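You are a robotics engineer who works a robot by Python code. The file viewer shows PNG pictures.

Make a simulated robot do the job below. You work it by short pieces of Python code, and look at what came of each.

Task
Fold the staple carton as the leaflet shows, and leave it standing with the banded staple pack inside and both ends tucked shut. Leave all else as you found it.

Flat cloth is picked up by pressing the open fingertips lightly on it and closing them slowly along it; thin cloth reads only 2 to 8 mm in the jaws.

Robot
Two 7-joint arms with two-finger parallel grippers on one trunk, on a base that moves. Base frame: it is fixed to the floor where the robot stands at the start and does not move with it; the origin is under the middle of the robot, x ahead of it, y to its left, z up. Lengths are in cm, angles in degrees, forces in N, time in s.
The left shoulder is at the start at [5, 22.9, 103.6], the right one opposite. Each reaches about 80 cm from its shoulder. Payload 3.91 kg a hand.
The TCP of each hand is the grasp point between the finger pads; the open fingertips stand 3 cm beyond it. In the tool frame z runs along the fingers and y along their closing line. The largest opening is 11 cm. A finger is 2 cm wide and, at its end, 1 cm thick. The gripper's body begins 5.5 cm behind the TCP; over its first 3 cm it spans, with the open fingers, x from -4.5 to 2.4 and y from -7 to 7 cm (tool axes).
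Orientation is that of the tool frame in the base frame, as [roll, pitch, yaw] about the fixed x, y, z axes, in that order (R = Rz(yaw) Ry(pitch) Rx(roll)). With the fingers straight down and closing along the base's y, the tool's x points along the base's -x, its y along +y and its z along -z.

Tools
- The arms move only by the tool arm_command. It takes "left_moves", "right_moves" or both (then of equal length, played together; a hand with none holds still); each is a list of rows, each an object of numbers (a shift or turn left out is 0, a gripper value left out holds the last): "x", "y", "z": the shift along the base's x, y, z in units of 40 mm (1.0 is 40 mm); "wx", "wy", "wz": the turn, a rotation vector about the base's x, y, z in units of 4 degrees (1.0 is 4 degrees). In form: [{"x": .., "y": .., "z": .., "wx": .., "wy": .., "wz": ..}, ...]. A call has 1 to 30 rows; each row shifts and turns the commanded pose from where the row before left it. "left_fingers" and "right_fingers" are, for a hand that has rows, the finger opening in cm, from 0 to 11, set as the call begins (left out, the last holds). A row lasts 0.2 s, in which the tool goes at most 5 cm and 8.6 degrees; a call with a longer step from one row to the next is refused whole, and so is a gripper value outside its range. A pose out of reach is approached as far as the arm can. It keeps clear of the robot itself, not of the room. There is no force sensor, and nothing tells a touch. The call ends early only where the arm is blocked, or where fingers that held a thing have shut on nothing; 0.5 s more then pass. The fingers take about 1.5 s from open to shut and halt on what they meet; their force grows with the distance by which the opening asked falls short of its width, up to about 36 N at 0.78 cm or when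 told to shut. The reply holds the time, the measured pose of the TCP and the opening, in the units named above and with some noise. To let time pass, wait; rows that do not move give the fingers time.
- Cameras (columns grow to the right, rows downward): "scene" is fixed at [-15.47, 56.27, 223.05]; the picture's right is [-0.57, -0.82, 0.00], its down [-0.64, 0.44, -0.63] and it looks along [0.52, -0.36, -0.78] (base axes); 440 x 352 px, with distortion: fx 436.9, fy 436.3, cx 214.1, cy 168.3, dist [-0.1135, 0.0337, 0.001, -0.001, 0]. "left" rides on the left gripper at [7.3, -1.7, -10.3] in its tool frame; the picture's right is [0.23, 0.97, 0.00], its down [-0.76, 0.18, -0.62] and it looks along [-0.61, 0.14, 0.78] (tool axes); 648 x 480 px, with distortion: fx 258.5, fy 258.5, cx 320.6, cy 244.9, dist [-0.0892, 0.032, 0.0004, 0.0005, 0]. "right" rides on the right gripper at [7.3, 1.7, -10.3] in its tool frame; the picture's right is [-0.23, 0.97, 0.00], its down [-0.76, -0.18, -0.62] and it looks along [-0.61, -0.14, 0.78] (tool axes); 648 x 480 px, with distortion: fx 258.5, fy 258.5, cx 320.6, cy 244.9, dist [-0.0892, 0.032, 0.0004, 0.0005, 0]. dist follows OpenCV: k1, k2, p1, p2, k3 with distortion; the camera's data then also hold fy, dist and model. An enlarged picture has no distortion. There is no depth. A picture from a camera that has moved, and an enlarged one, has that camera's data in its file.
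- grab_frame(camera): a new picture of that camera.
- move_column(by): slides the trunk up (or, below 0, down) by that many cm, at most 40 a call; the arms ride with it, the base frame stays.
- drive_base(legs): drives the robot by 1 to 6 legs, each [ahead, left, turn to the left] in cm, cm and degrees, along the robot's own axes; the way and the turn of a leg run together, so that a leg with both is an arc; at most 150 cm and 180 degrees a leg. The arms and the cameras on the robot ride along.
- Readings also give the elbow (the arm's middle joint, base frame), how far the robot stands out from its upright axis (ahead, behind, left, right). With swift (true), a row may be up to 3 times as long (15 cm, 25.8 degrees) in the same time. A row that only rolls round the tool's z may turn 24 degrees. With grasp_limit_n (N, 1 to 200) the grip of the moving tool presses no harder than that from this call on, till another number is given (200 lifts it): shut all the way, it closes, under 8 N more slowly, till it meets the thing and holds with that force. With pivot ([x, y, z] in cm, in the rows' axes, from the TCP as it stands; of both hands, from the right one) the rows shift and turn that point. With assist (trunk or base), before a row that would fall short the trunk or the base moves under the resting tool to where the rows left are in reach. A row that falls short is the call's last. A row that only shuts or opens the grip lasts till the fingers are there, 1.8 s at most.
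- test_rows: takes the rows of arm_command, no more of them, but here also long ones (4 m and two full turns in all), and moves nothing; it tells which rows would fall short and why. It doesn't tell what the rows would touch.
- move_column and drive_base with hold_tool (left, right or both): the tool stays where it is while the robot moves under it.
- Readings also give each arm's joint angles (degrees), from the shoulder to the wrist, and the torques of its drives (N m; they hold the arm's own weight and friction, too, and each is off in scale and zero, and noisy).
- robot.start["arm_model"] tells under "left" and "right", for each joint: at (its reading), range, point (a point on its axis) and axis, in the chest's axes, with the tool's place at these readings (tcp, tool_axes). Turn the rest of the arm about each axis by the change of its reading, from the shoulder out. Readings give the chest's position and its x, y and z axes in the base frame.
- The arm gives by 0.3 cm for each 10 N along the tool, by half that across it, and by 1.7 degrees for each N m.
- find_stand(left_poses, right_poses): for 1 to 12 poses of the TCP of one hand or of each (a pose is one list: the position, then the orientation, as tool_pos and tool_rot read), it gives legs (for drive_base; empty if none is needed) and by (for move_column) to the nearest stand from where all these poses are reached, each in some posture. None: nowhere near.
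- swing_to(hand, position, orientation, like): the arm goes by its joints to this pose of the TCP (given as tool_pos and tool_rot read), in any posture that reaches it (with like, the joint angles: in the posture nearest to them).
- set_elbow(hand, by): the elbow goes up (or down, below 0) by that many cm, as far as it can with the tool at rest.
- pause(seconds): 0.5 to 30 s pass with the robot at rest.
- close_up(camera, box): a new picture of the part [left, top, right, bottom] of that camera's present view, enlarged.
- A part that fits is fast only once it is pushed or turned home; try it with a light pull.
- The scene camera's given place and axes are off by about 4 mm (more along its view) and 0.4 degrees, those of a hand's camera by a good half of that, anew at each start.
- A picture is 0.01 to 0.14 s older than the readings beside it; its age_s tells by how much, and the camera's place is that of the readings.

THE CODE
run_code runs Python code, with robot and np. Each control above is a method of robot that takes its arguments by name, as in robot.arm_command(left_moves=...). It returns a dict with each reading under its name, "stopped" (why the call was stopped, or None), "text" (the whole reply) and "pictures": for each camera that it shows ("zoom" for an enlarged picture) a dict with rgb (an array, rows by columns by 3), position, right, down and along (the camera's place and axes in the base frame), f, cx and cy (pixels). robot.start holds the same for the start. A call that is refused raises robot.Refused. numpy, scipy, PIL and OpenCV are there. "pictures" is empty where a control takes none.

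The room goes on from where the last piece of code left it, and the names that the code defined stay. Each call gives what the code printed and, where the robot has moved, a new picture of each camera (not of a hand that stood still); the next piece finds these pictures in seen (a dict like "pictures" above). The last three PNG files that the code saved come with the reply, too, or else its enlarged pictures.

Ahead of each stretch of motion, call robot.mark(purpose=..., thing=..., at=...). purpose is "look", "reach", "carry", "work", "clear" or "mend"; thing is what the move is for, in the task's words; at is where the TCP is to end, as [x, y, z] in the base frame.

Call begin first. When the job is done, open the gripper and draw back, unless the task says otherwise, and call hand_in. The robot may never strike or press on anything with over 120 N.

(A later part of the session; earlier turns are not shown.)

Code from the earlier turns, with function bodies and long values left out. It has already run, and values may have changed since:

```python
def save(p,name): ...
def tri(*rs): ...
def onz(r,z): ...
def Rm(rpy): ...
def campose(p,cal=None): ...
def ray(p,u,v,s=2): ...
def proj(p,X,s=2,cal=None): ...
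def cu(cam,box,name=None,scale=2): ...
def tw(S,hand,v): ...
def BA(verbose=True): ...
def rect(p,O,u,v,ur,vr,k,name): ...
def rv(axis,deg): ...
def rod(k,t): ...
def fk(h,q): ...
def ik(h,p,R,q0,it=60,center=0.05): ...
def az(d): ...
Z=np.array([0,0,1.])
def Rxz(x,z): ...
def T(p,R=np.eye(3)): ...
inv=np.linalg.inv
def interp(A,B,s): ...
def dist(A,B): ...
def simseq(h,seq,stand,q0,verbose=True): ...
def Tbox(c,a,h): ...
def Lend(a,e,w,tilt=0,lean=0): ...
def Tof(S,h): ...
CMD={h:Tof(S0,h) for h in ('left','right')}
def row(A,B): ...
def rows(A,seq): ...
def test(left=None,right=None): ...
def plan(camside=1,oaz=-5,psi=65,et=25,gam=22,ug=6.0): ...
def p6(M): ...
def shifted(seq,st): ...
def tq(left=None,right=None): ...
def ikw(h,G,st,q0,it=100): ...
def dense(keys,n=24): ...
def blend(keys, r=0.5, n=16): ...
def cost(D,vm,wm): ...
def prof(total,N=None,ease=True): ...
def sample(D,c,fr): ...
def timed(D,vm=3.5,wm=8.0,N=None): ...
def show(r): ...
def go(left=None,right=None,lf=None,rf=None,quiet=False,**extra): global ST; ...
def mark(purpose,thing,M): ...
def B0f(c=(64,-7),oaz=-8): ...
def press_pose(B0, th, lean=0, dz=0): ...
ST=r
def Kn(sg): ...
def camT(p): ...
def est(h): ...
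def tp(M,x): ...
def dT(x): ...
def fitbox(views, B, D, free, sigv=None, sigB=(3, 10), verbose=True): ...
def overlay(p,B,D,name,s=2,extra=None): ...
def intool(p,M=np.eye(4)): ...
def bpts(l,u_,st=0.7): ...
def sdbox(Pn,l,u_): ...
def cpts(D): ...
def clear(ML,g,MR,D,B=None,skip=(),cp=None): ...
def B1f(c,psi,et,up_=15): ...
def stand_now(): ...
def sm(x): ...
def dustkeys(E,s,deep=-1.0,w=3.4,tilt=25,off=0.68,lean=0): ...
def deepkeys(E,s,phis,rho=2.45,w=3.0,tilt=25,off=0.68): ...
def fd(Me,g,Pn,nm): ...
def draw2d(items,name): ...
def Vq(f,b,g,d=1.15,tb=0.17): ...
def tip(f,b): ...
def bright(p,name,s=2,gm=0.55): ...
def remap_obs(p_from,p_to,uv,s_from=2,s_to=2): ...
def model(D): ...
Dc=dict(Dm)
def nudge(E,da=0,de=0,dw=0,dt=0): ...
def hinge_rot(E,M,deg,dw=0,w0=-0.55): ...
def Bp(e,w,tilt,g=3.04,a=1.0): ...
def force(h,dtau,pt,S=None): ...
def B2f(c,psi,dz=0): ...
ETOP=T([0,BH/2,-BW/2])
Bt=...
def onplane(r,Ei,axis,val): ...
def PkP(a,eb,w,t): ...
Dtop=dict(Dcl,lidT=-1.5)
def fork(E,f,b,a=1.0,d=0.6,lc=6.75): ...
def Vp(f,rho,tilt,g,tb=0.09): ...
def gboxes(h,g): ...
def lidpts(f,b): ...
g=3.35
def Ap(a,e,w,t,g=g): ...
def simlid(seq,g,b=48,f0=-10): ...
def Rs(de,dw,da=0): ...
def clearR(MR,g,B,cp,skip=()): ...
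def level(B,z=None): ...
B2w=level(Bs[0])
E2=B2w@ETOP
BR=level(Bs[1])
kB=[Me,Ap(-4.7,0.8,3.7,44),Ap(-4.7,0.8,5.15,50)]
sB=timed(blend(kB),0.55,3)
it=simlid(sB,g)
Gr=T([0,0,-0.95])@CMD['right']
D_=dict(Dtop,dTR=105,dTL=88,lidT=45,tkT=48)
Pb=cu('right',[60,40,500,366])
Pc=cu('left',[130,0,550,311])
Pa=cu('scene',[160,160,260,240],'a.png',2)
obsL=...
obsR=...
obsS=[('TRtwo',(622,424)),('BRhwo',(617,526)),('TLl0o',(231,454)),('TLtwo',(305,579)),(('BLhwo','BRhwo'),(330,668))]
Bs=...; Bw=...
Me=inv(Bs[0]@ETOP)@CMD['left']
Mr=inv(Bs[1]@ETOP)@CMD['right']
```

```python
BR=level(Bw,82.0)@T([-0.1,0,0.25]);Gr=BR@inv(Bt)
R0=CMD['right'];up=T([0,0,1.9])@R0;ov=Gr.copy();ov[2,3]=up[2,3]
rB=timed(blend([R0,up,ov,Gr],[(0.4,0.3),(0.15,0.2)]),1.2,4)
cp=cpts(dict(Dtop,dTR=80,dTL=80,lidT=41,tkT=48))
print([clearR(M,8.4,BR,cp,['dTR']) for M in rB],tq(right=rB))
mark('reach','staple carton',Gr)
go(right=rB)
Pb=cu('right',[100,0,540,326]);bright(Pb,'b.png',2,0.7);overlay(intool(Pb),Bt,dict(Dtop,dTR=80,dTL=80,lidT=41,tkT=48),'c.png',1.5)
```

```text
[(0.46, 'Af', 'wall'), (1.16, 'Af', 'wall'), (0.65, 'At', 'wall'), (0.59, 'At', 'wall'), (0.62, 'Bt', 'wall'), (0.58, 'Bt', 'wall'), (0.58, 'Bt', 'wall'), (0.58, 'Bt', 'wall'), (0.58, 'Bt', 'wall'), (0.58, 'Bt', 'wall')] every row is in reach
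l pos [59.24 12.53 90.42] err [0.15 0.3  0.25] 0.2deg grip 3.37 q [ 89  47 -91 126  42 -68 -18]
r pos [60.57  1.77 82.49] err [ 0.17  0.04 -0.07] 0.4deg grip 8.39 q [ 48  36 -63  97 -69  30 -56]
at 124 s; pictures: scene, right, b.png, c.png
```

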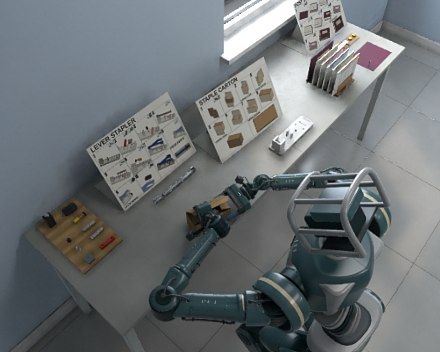

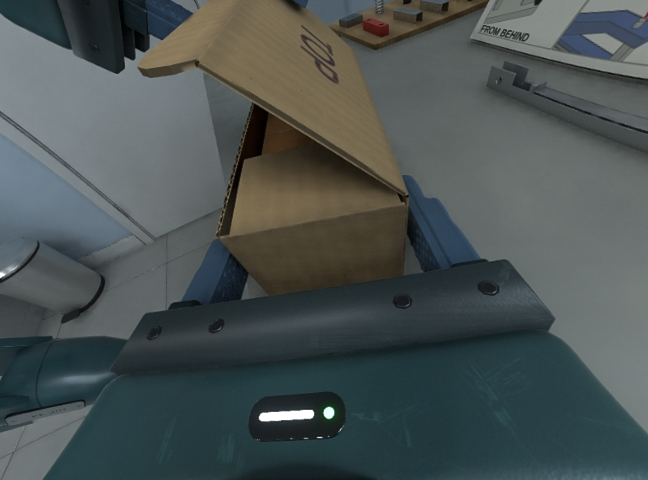

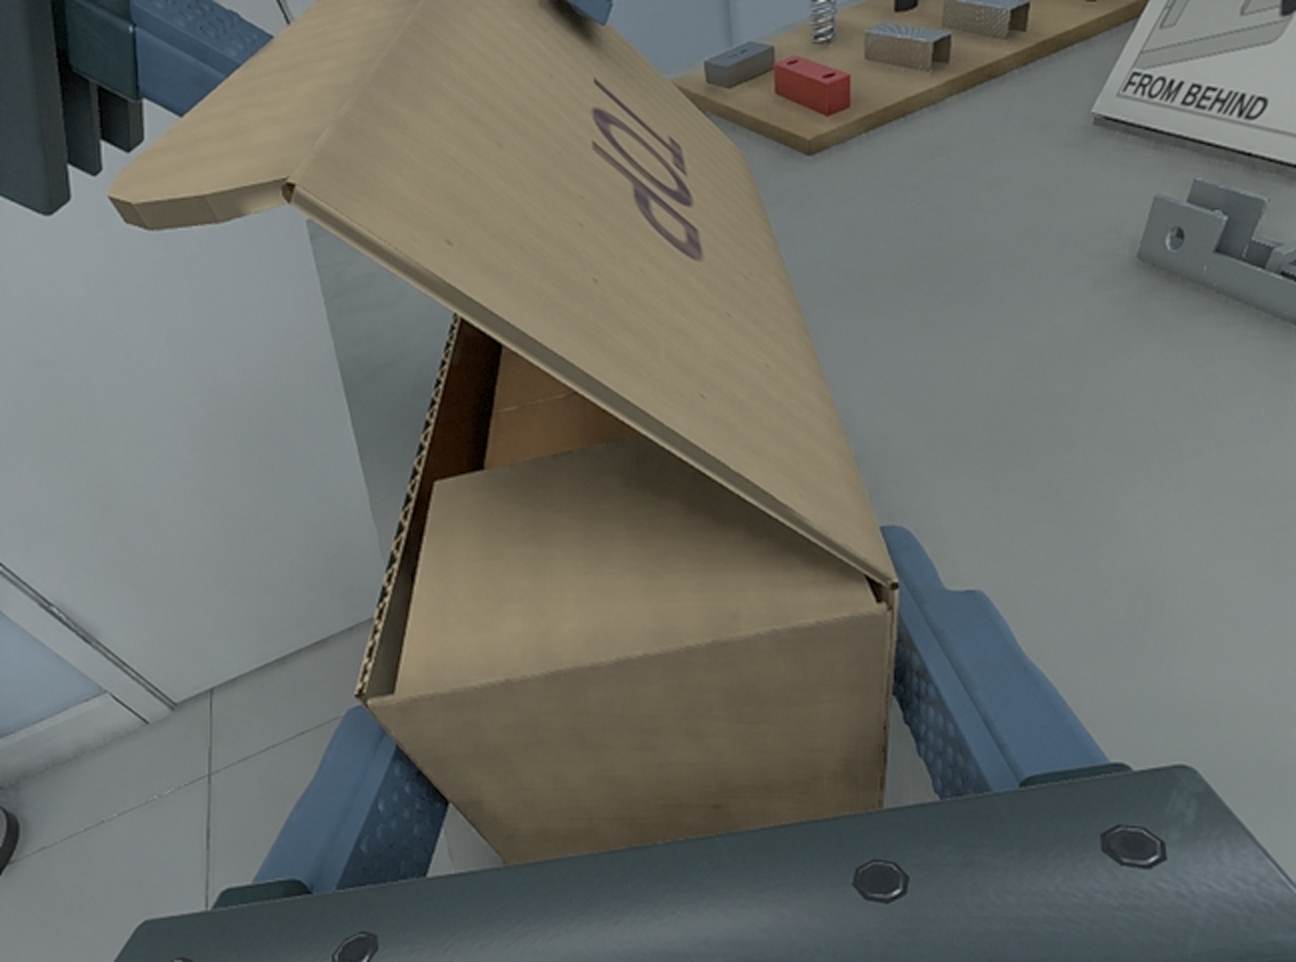

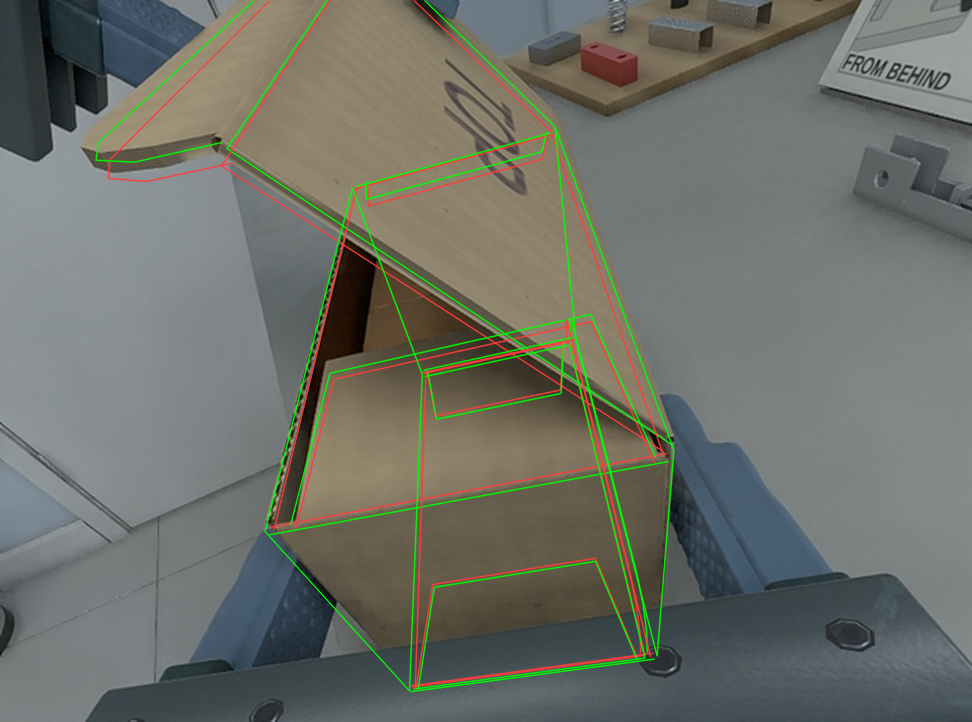

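```python
go(right=[CMD['right']],rf=0,grasp_limit_n=20)
B2w=level(Bs[0],81.92);E2=B2w@ETOP
Me=inv(E2)@CMD['left']
kC=[Me]+[Lend(a_,*Vp(f,rho,t_,g)) for a_,f,rho,t_ in ((-3.8,46,4.7,42),(-1.5,50,5.7,30),(0.7,58,5.7,5),(1,62,5.55,-9),(1,63,4.9,-10))]
sC=timed(blend(kC,[0.5,0.5,0.5,(0.25,0.5)]),0.9,5)
it=simlid(sC,g);draw2d(it[1::2],'a.png');t=tq(left=[E2@M for M in sC]);print(t)
if 'every' in t:
    mark('work','top lid of the staple carton',E2@sC[-1])
    go(left=[E2@M for M in sC]);print(ST['left_joint torques'],ST['right_joint torques'])
    D_=dict(Dtop,dTR=85,dTL=85,lidT=63,tkT=48)
    Pb=cu('right',[100,0,540,326]);bright(Pb,'a.png',2,0.7);overlay(intool(Pb),Bt,D_,'c.png',1.5)
    Pc=cu('left',[130,0,550,311]);overlay(intool(Pc,CMD['left']),B2w,D_,'b.png',1.5)
```

```text
l pos [59.22 12.51 90.41] err [0.13 0.28 0.24] 0.3deg grip 3.35 q [ 89  47 -91 126  42 -68 -18]
r pos [60.55  1.86 82.47] err [ 0.15  0.13 -0.09] 0.2deg grip 7.18 q [ 48  36 -63  97 -69  30 -56]
[(42.5, 1.84), (44.5, 1.65), (47.5, 1.27), (49.0, 1.09), (50.5, 0.94), (52.0, 0.8), (53.5, 0.68), (55.0, 0.59), (57.0, 0.48), (58.0, 0.47), (59.5, 0.44), (61.0, 0.52), (62.5, 0.58), (63.0, 0.32)]
every row is in reach
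l pos [59.    6.54 91.8 ] err [-0.11  0.22  0.32] 0.1deg grip 3.32 q [  95   16  -86   76  101 -104  -42]
r pos [60.52  1.84 82.46] err [ 0.12  0.11 -0.1 ] 0.3deg grip 7.17 q [ 48  36 -63  97 -69  30 -56]
[12.38, 0.74, 4.87, -1.09, 0.0, 0.06, 0.28] [11.02, 0.83, 7.02, 2.67, 0.54, -0.67, -0.09]
at 128 s; pictures: scene, right, left, a.png, c.png, b.png
```

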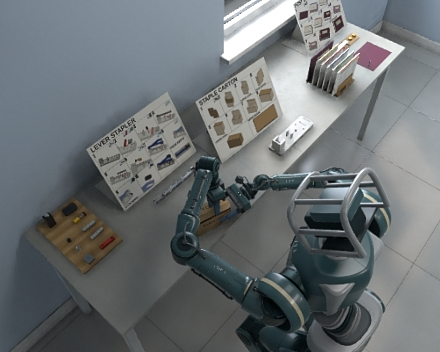

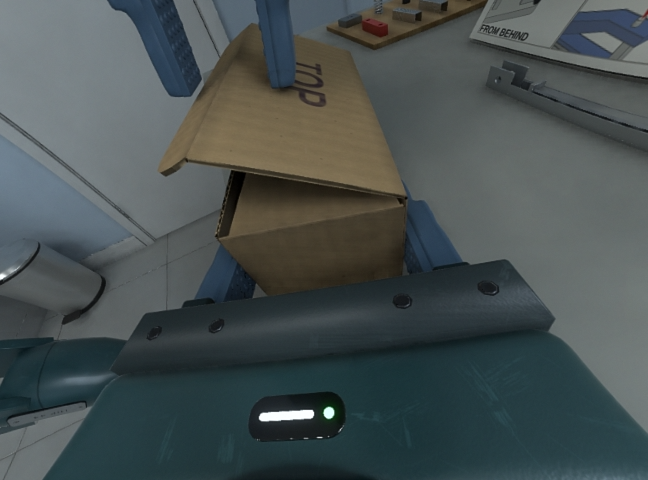

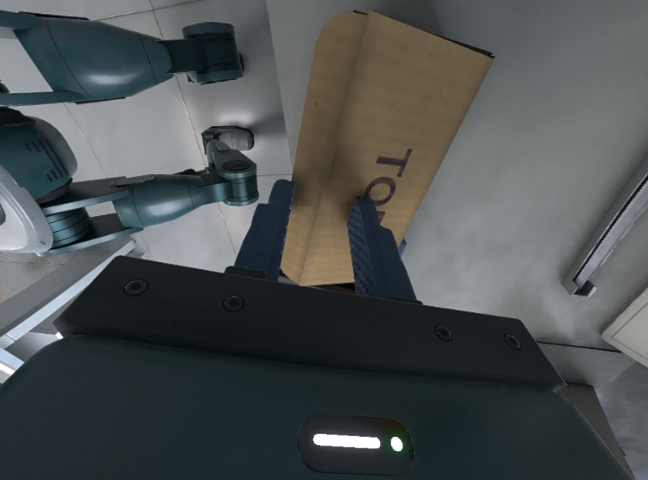

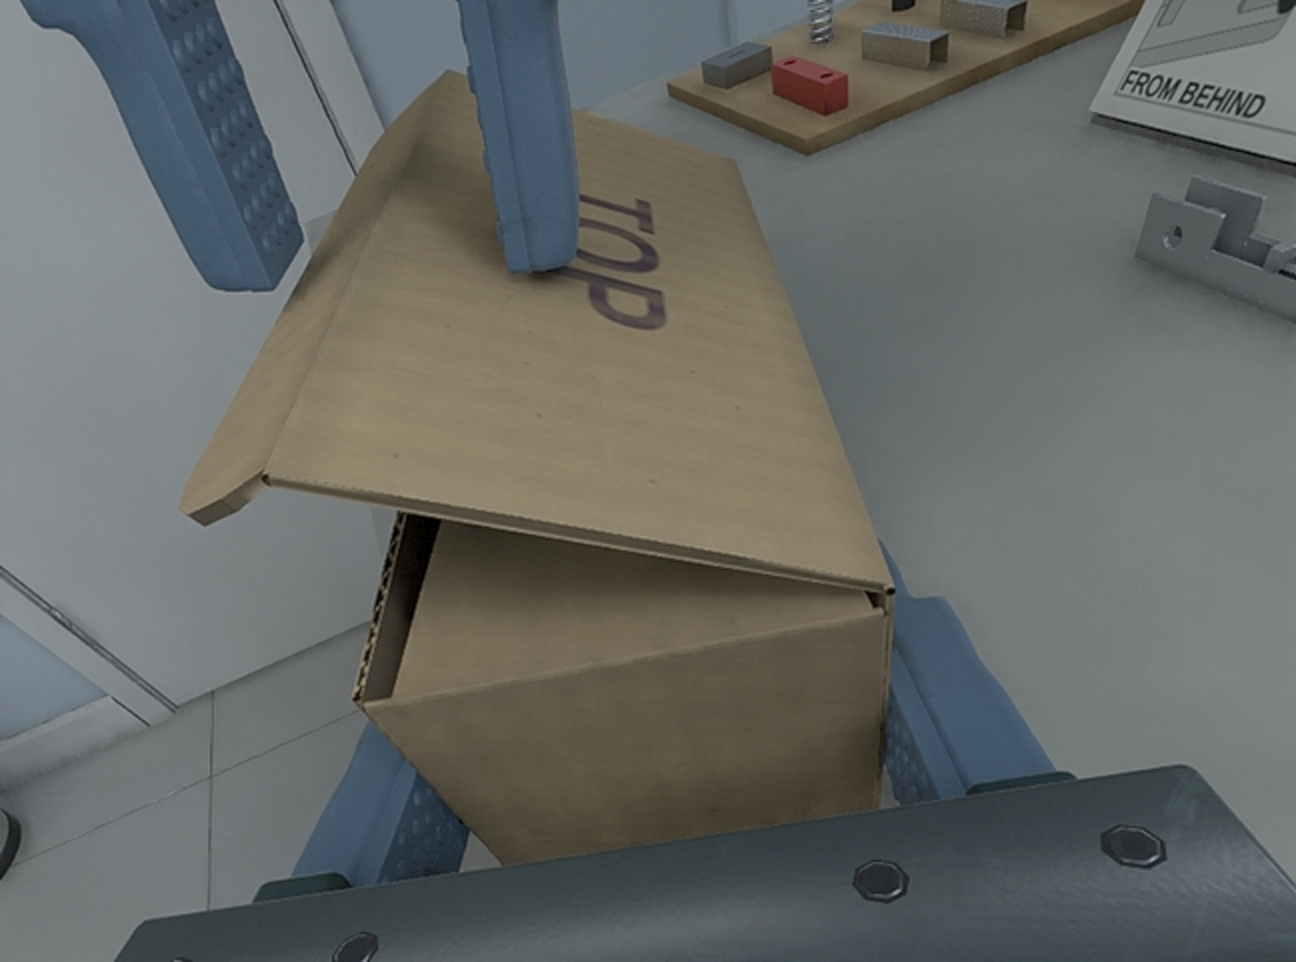

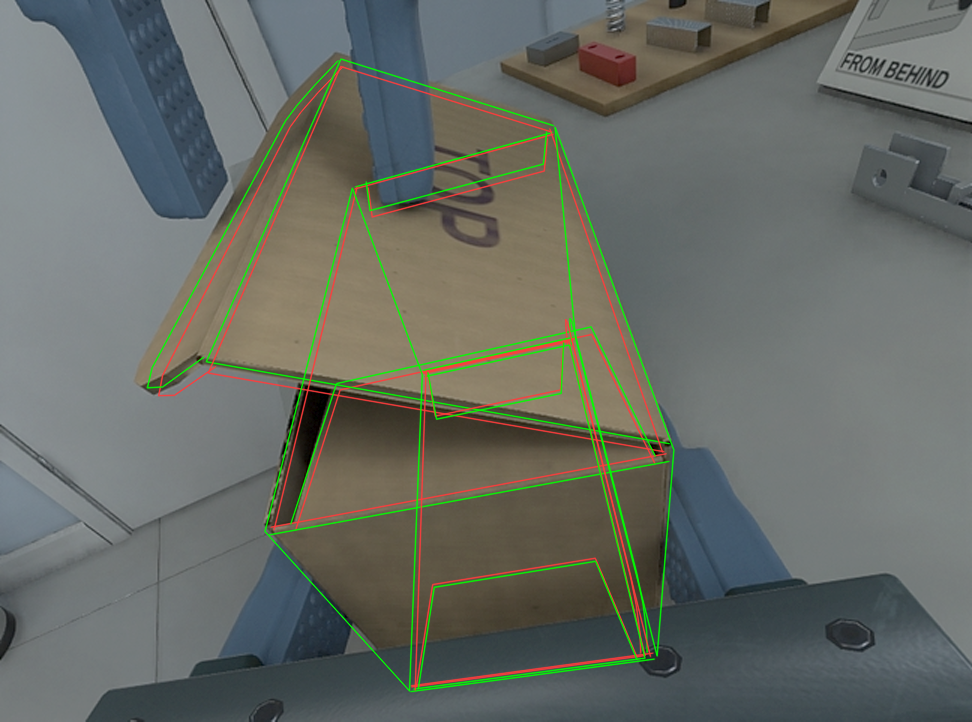

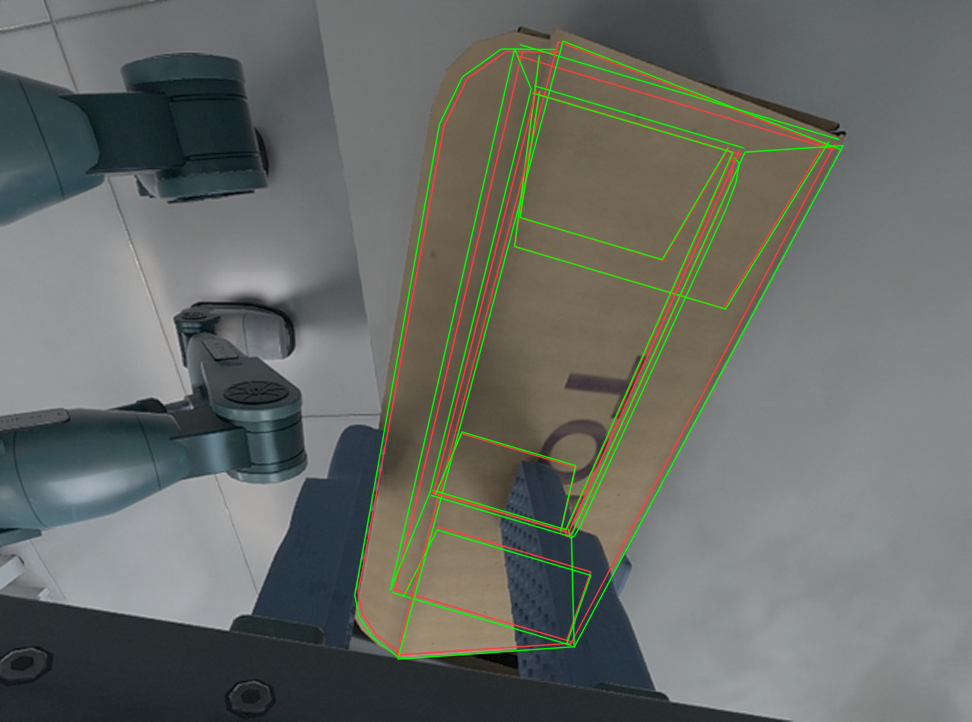

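```python
def midobs(): pass
obsR=[('TRtwo',(353,697)),('TRtwi',(363,697)),(('TLtwo','TRtwo'),(396,515)),('TRl0o',(891,586)),('TRl0i',(889,597)),('TRl1o',(266,474)),('TRl1i',(268,487)),('TLl1o',(449,70)),('TLl0o',(736,160)),('TRsto',(366,706)),('TRsho',(887,609)),(('TLk3o','TRk3o'),(185,486)),(('TLk3o','TRk3o'),(360,170)),(('TRsto','BRsho'),(506,862))]
Bt2,Dw,_=fitbox([(intool(Pb),2,obsR)],Bt,D_,dict(lidT=5,tkT=10,sk=1,lc=0.05,lw=0.08,tk=0.04),sigv=[(0.01,0.01)],sigB=(0.3,0.5))
Er=inv(Bt2@ETOP);qr=intool(Pb)
for a_ in (2.0,2.4):
    A_,B_=onplane(ray(qr,276,289),Er,0,a_),onplane(ray(qr,509,272),Er,0,a_);print(A_,B_,np.linalg.norm(A_-B_))
Me=inv(E2)@CMD['left'];print('cmd A',tp(Me,[0,-g/2,3]),'B',tp(Me,[0,g/2,3]))
```

```text
cost 14.0 dB [-0.11  0.08 -0.    0.36  0.1  -0.25] +- [0.03 0.03 0.03 0.33 0.13 0.12]
{'lidT': (62.41, 0.37), 'tkT': (46.3, 0.77), 'sk': (0.97, 0.41), 'lc': (6.78, 0.03), 'lw': (15.14, 0.05), 'tk': (1.95, 0.04)}
views [[-0.  0. -0.  0.  0. -0.]]
bad [(0, 'TRl0i', array([-5. , -0.4])), (0, 'TRsto', array([-7.4, -2.7]))]
[2.   2.96 7.66] [2.   2.36 4.23] 3.481816805726115
[2.4  3.08 7.46] [2.4  2.5  4.15] 3.364327871849497
cmd A [1.   2.89 7.62] B [1.   2.3  4.33]
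at 128 s; pictures: none, as the robot has not moved
```

```python
E2=E2@T([-0.35,-0.19,0.15]);Bt=Bt2;Dc.update(lc=6.78);Dtop.update(lc=6.78,sk=0.5)
def Vc(f,b,d=1.3,comp=0.3): return T([0,0,-comp*(b-46)/54])@Lend(1.35,*Vq(f,b,g,d,0.09))
D=dense([inv(E2)@CMD['left'],Vc(64,50)],4)+[Vc(64+4*s,50+51*s) for s in np.linspace(0,1,20)[1:]]
seq=[E2@M for M in timed(D,0.3,3)]
mark('work','top tuck of the staple carton',seq[-1])
go(left=seq);print(ST['left_joint torques'])
Pb=cu('right',[130,60,450,297]);bright(Pb,'a.png',2,0.7)
Pc=cu('left',[130,0,550,311]);bright(Pc,'b.png',1.5,0.7)
```

```text
l pos [59.61  6.49 90.39] err [-0.03  0.21  0.3 ] 0.7deg grip 3.42 q [ 95  21 -87  87  93 -94 -38]
r pos [60.64  1.81 82.53] err [ 0.24  0.08 -0.03] 0.5deg grip 7.17 q [ 48  37 -63  97 -69  30 -55]
[13.12, 0.82, 5.74, -1.78, -0.72, 0.99, 0.19]
at 130 s; pictures: scene, left, a.png, b.png
```

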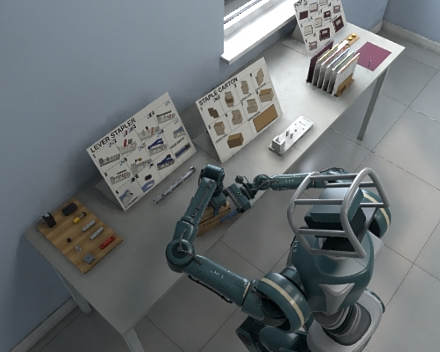

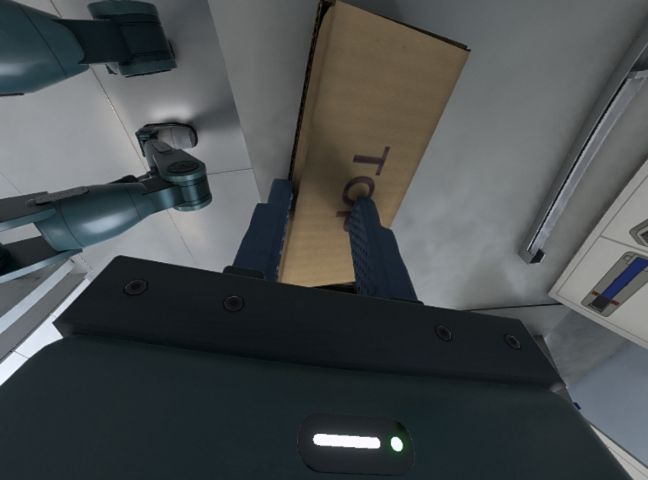

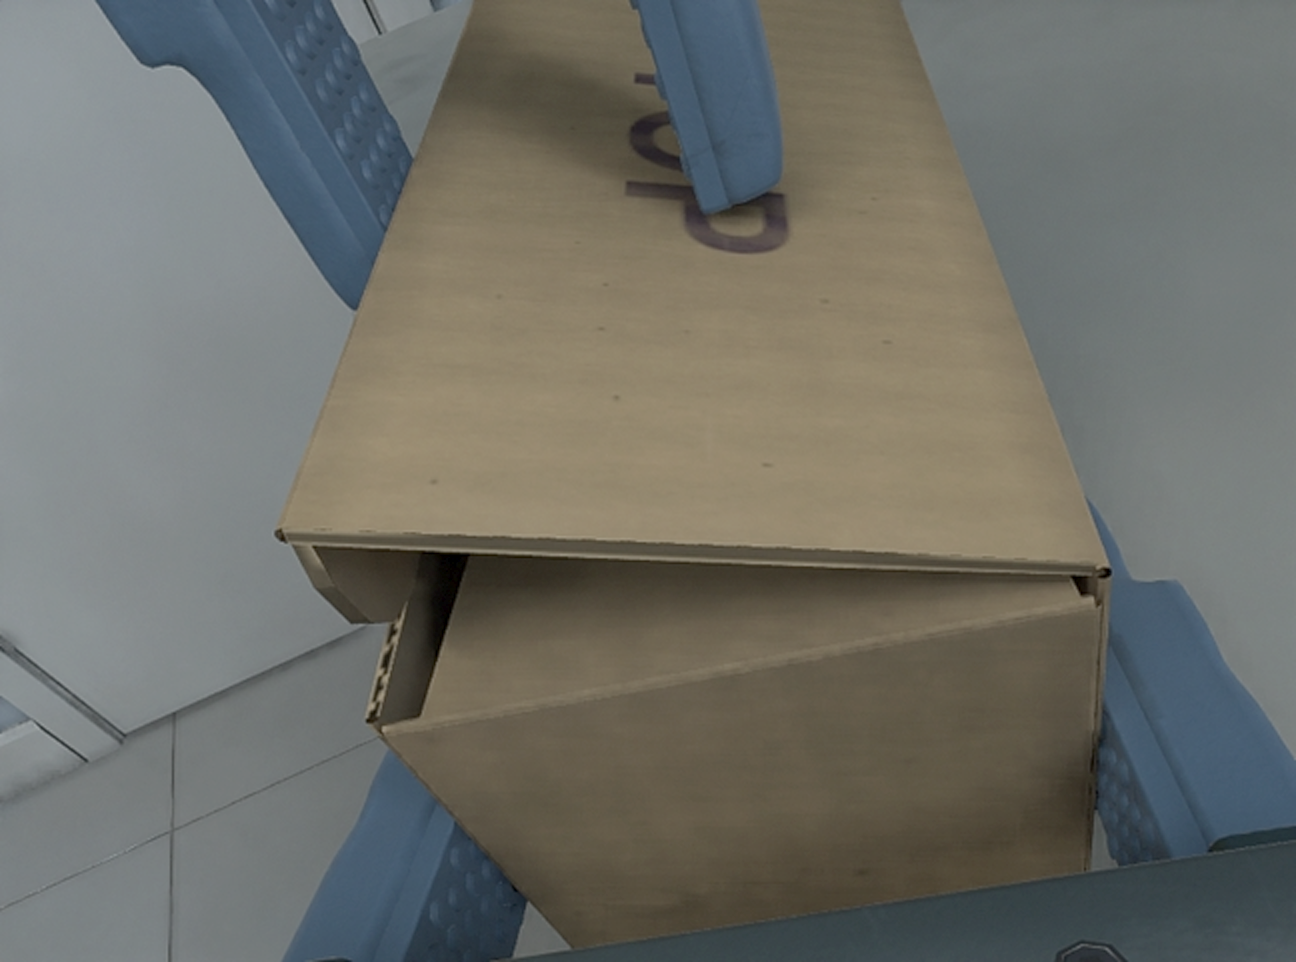

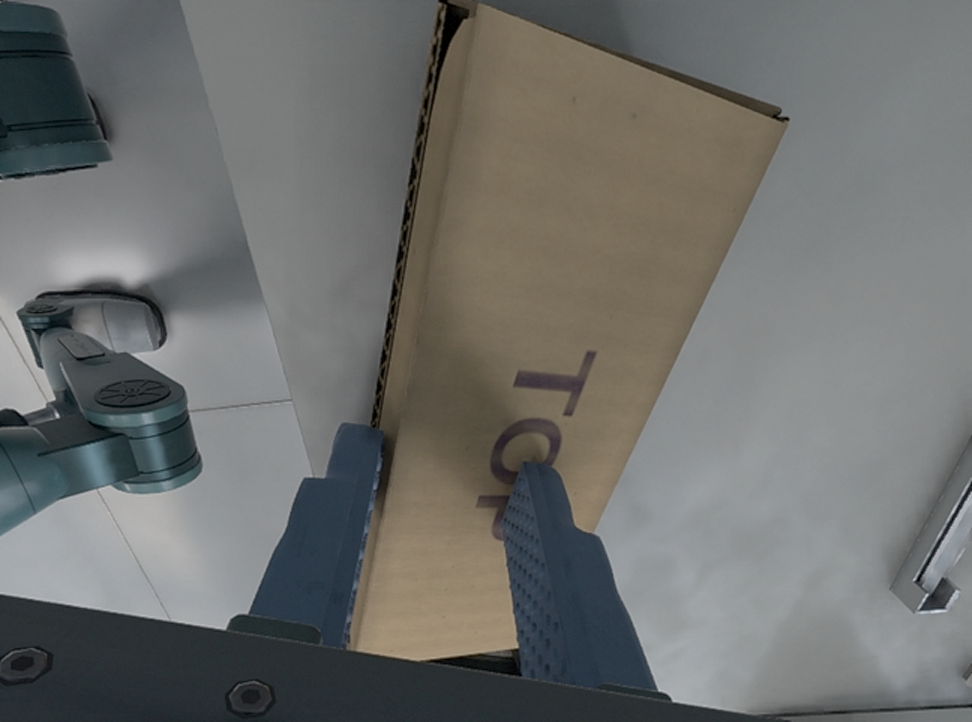

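```python
import inspect
print(np.round(E2,3)); print(np.round(CMD['left'],3)); print(np.round(CMD['right'],3))
print(np.round(inv(E2)@CMD['left'],3))
Pb=cu('right',[130,60,450,297],'r.png',2)
Pc=cu('left',[280,0,390,82],'l.png',1.5)
Pd=cu('left',[130,0,550,311],'l2.png',1.5)
```

```text
[[-0.08  0.   -1.   64.5 ]
 [-1.    0.    0.08  7.24]
 [ 0.    1.    0.   85.74]
 [ 0.    0.    0.    1.  ]]
[[ 0.08  1.    0.04 59.64]
 [ 1.   -0.08 -0.    6.28]
 [ 0.    0.04 -1.   90.09]
 [ 0.    0.    0.    1.  ]]
[[ 0.02  1.    0.08 60.4 ]
 [ 0.26 -0.08  0.96  1.73]
 [ 0.97  0.   -0.26 82.56]
 [ 0.    0.    0.    1.  ]]
[[-1.   -0.   -0.    1.35]
 [ 0.    0.04 -1.    4.35]
 [-0.   -1.   -0.04  4.77]
 [ 0.    0.    0.    1.  ]]
at 130 s; pictures: r.png, l.png, l2.png
```

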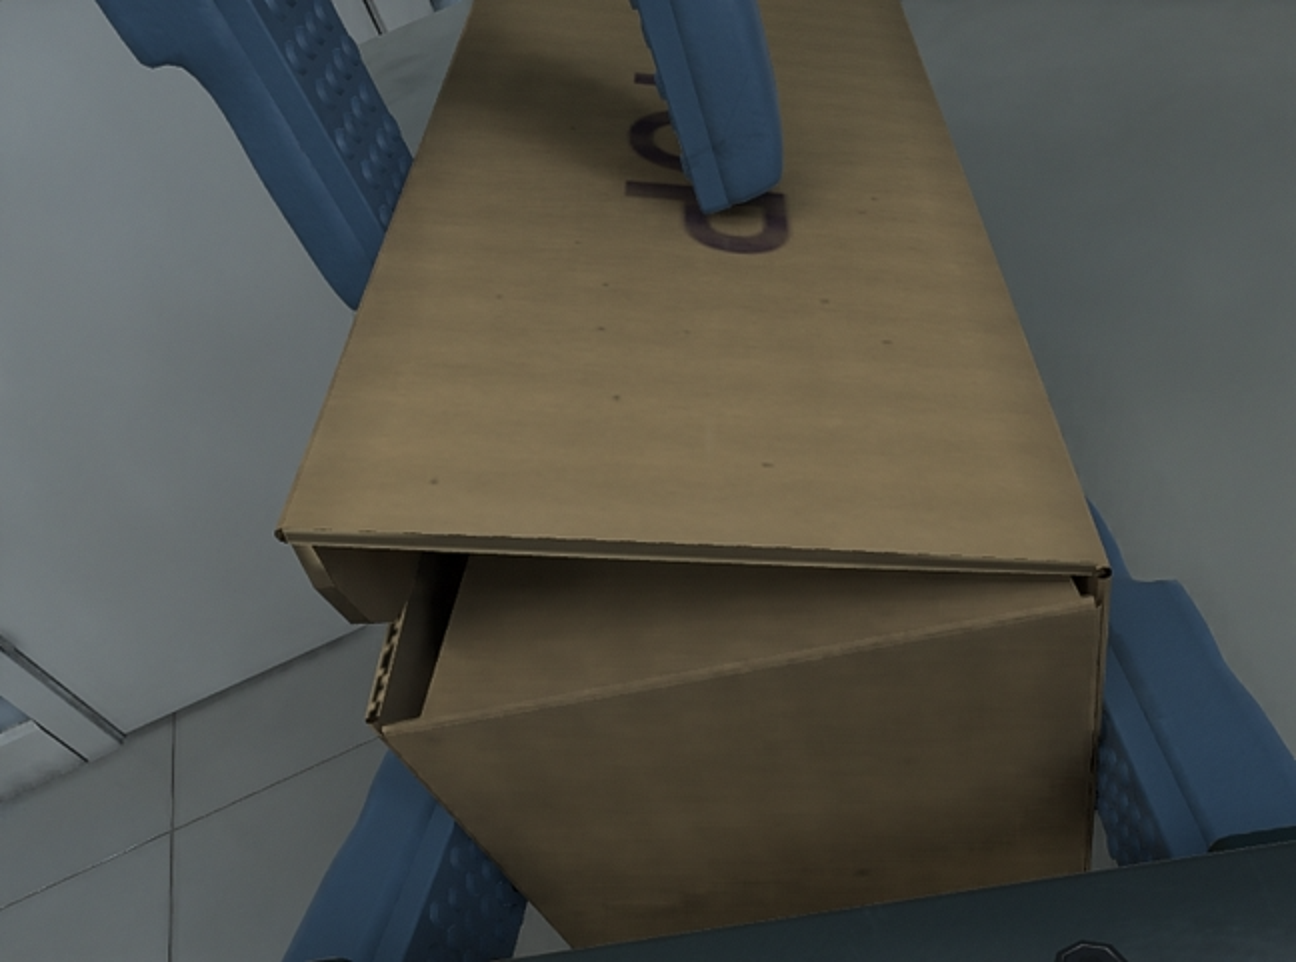

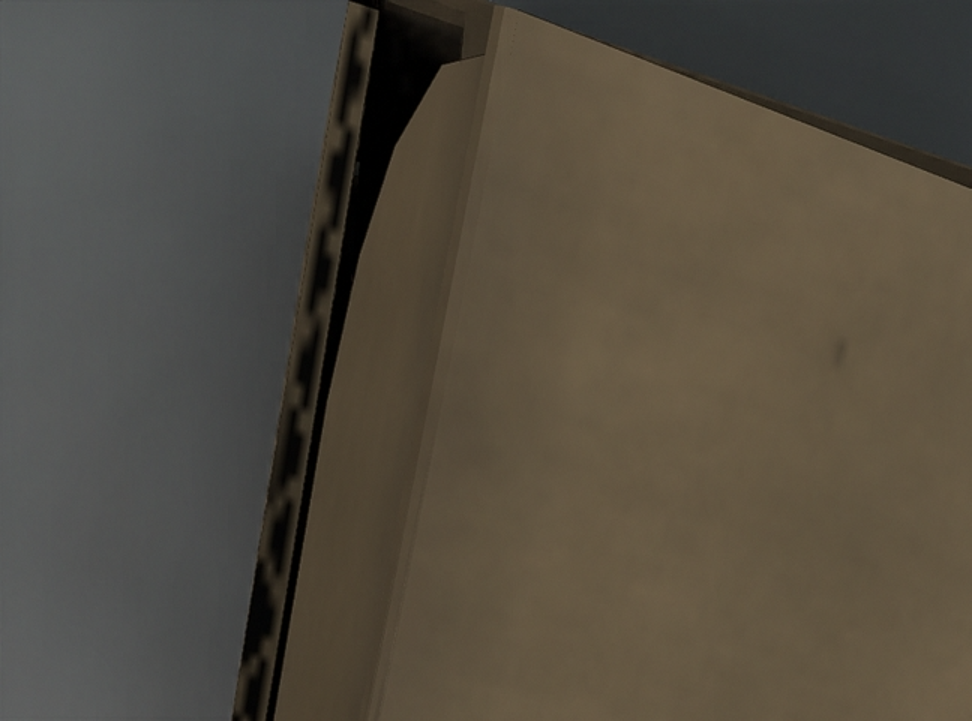

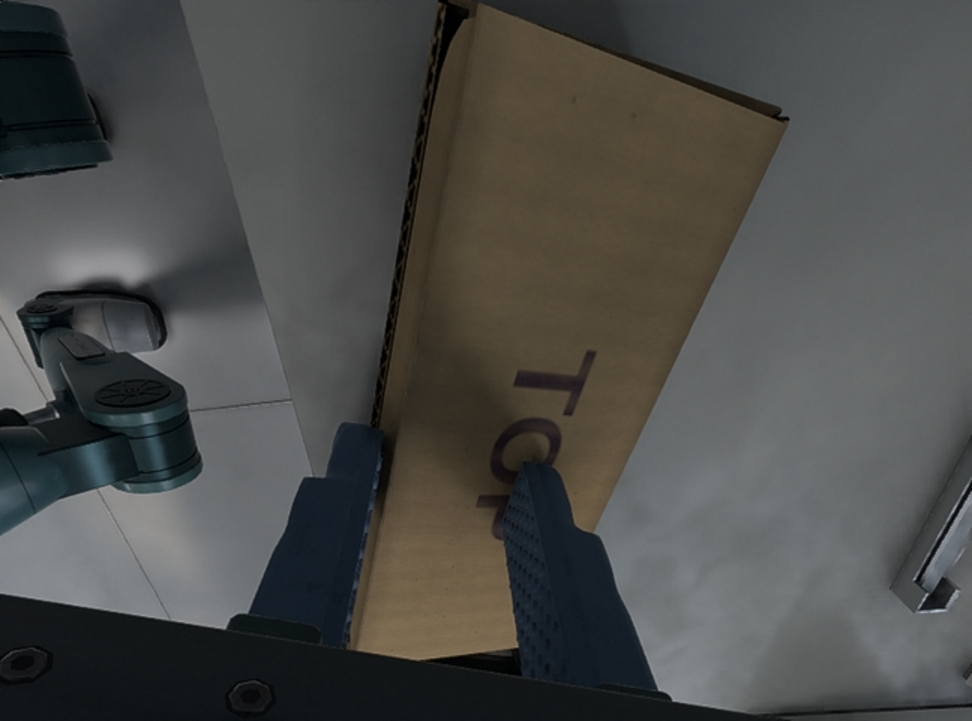

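```python
M=nudge(E2,0,0,-0.25,1)
mark('work','top tuck flap of the staple carton',M)
go(left=timed(dense([CMD['left'],M]),0.35,3))
Pb=cu('right',[130,60,450,297],'r.png',2)
Pc=cu('left',[280,0,390,82],'l.png',1.5)
Pd=cu('left',[240,100,380,204],'l2.png',1.5)
```

```text
l pos [59.71  6.43 90.22] err [-0.13  0.17  0.11] 0.4deg grip 3.43 q [ 95  21 -87  88  92 -93 -37]
r pos [60.69  1.79 82.53] err [ 0.29  0.06 -0.03] 0.5deg grip 7.17 q [ 48  37 -63  97 -69  30 -55]
at 131 s; pictures: scene, r.png, l.png, l2.png
```

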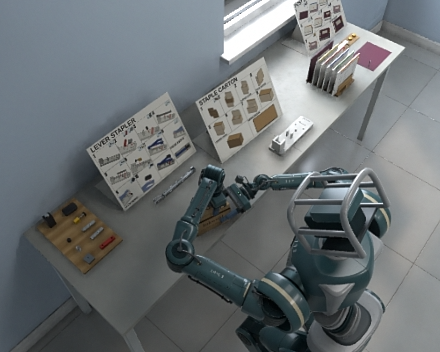

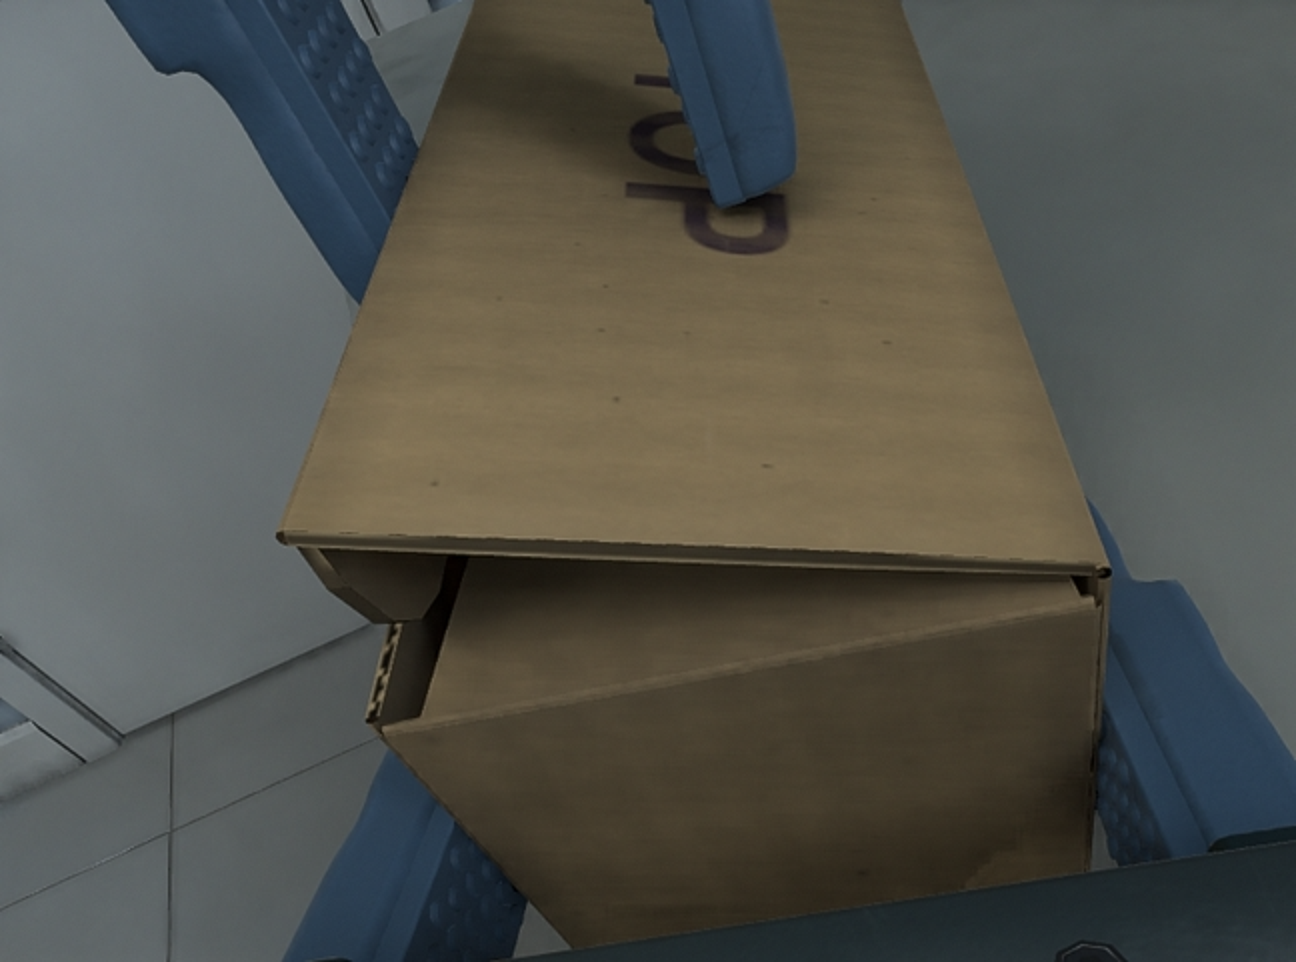

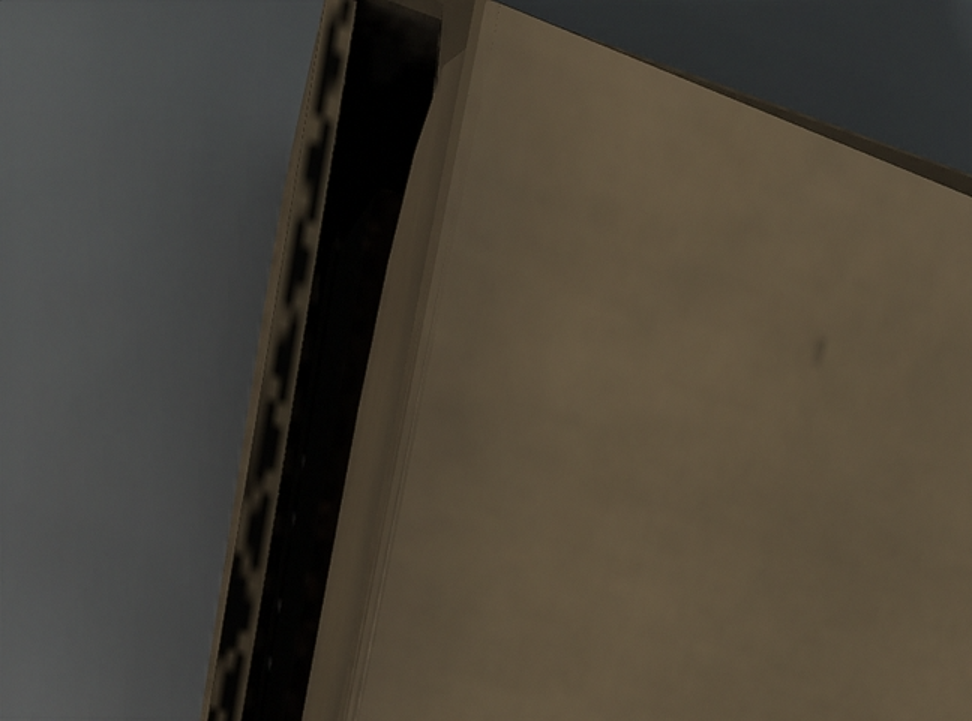

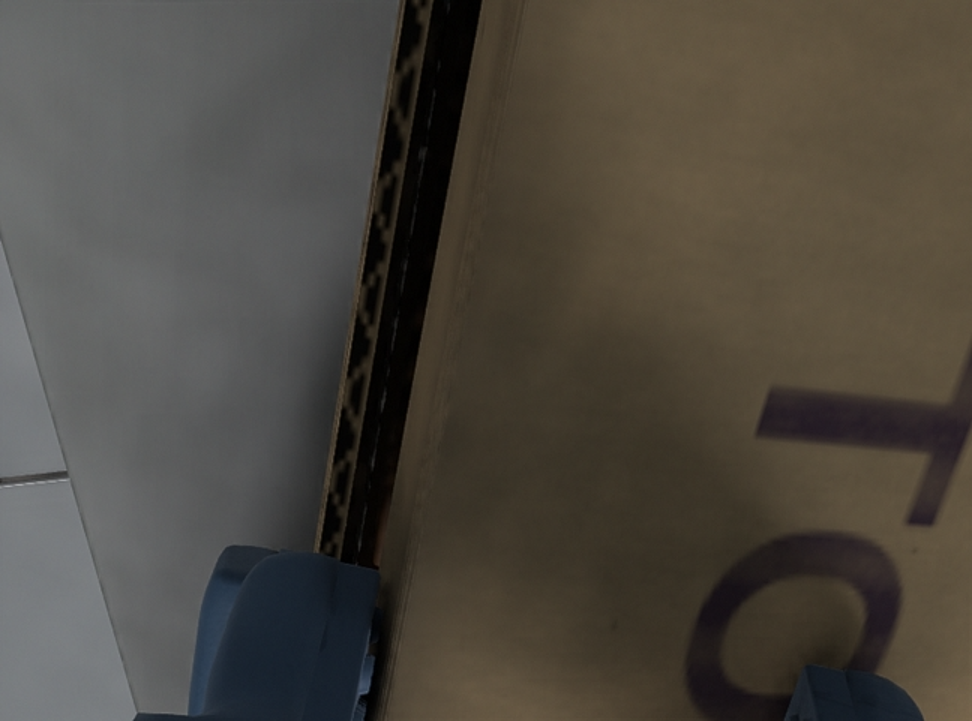

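```python
print(Dtop); print(np.round(Bt,3)); print(np.round(ETOP,3))
overlay(intool(Pb),Bt,dict(Dtop,dTR=88,dTL=88,lidT=70,tkT=105),'o1.png',2)
bright(Pc,'l.png',1.5,0.5)
Me=inv(E2)@CMD['left']
for nm,p in [('A in',[0,-g/2,3]),('A out',[0,-g/2-1,3]),('B in',[0,g/2,3]),('B out',[0,g/2+1,3])]: print(nm,np.round(tp(Me,p),2))
```

```text
{'L': np.float64(15.261252016867585), 'W': np.float64(6.970275767556375), 'H': np.float64(8.020902282799645), 't': np.float64(0.1756392570867754), 'lc': 6.78, 'lw': np.float64(15.10855080162731), 'tk': 1.95, 'dl': np.float64(3.430436936689898), 'dh': np.float64(0.14608469707789684), 'r0': 0.2, 'r1': np.float64(0.4552441279002573), 't0': np.float64(0.6481283661699949), 't1': np.float64(1.0172262371963081), 'sk': 0.5, 'lidT': -1.5, 'lidB': 90, 'tkT': 0, 'tkB': 90, 'dTR': 0, 'dTL': 0, 'dBR': 90, 'dBL': 90, 'dr': np.float64(0.13439727703987198)}
[[-0.26  0.96 -0.01  1.  ]
 [-0.   -0.01 -1.    0.06]
 [-0.96 -0.26  0.    5.67]
 [ 0.    0.    0.    1.  ]]
[[ 1.    0.    0.    0.  ]
 [ 0.    1.    0.    4.01]
 [ 0.    0.    1.   -3.48]
 [ 0.    0.    0.    1.  ]]
A in [1.35 1.28 6.07]
A out [1.35 1.22 7.07]
B in [1.35 1.48 2.72]
B out [1.35 1.54 1.72]
at 131 s; pictures: o1.png, l.png
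```

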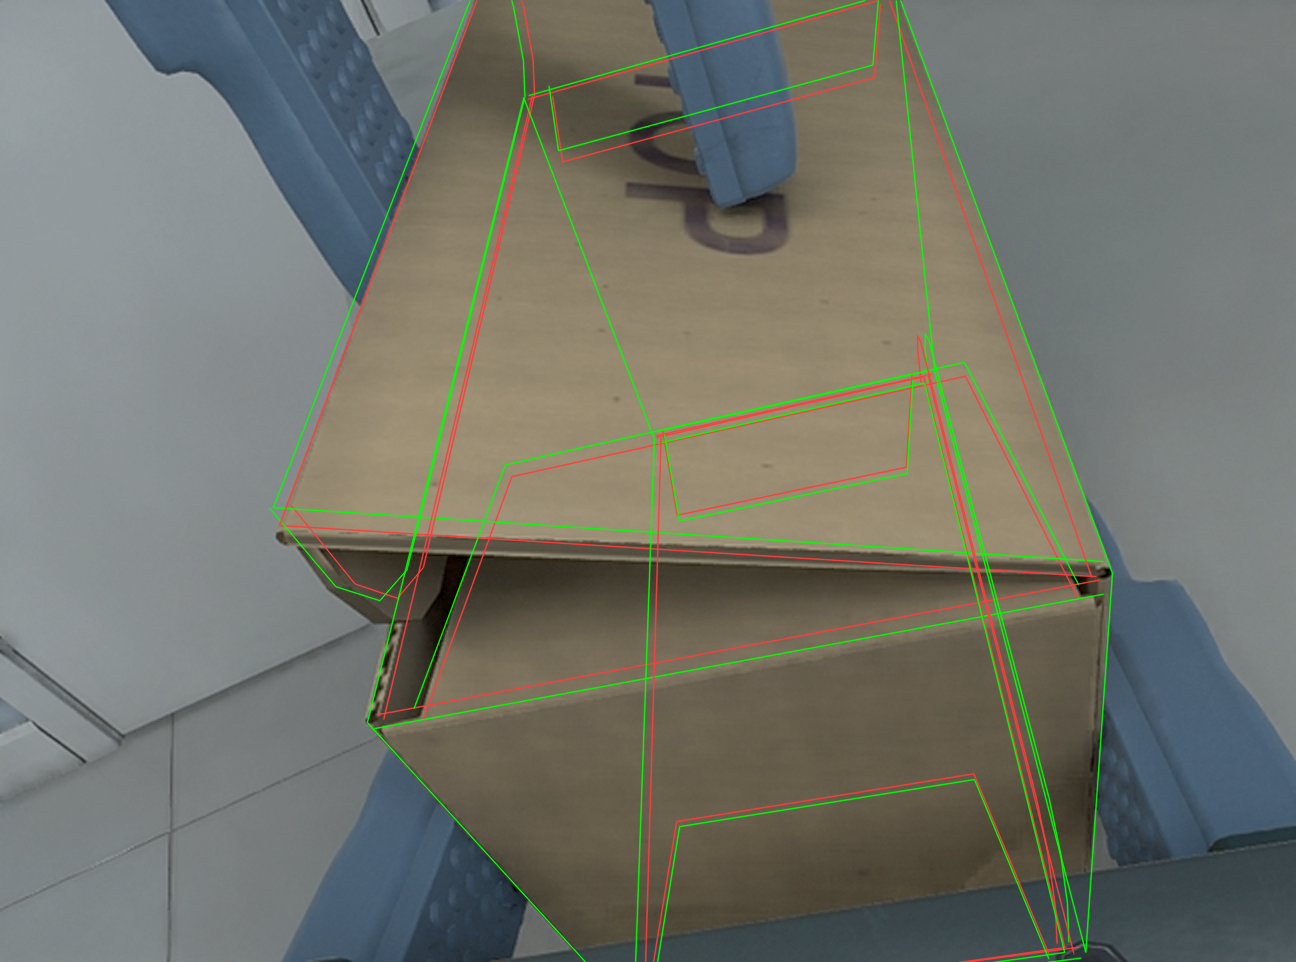

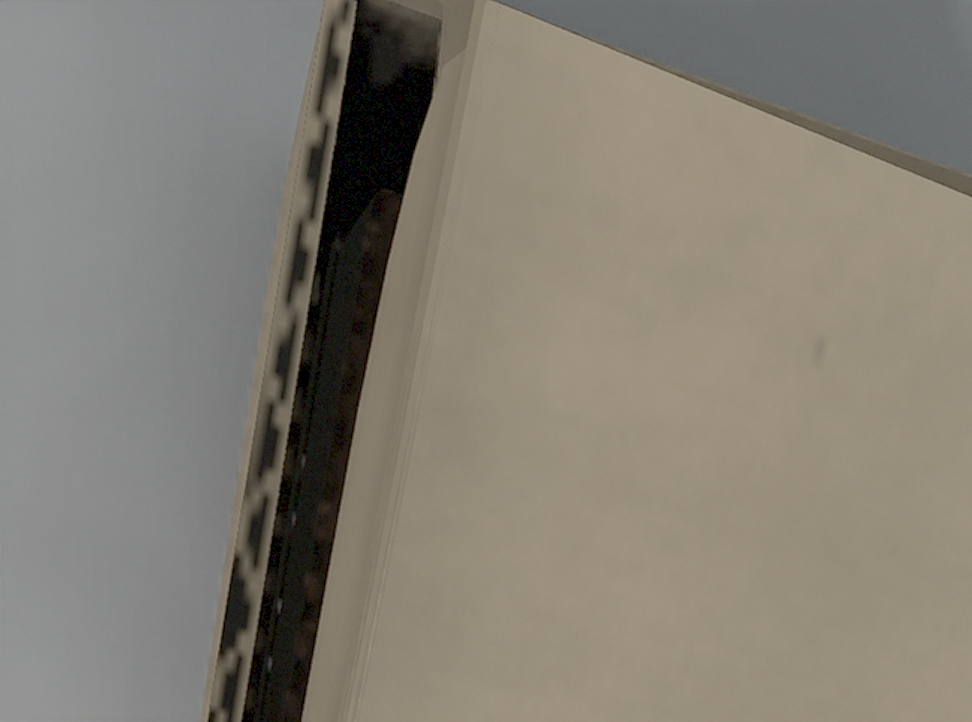

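```python
M0=CMD['left'].copy()
D=[hinge_rot(E2,M0,8*s,0.04*s,-0.3) for s in np.linspace(0,1,30)]
Me=inv(E2)@D[-1]
for nm,p in [('A in',[0,-g/2,3]),('A out',[0,-g/2-1,3]),('B in',[0,g/2,3]),('B out',[0,g/2+1,3])]: print(nm,np.round(tp(Me,p),2))
S=timed(D,0.35,3);print(len(S))
mark('work','top tuck flap of the staple carton',S[-1])
go(left=S)
Pb=cu('right',[130,60,450,297],'r.png',2)
Pc=cu('left',[280,0,390,82]);bright(Pc,'l.png',1.5,0.6)
Pd=cu('left',[240,100,380,204],'l2.png',1.5)
```

```text
A in [1.35 0.38 6.24]
A out [1.35 0.18 7.22]
B in [1.35 1.04 2.95]
B out [1.35 1.24 1.97]
4
l pos [59.03  6.56 89.53] err [-0.19  0.25  0.14] 0.6deg grip 3.41 q [ 95  25 -88  97  86 -88 -32]
r pos [60.69  1.79 82.53] err [ 0.29  0.06 -0.03] 0.5deg grip 7.17 q [ 48  37 -63  97 -70  30 -55]
at 132 s; pictures: scene, left, r.png, l.png, l2.png
```

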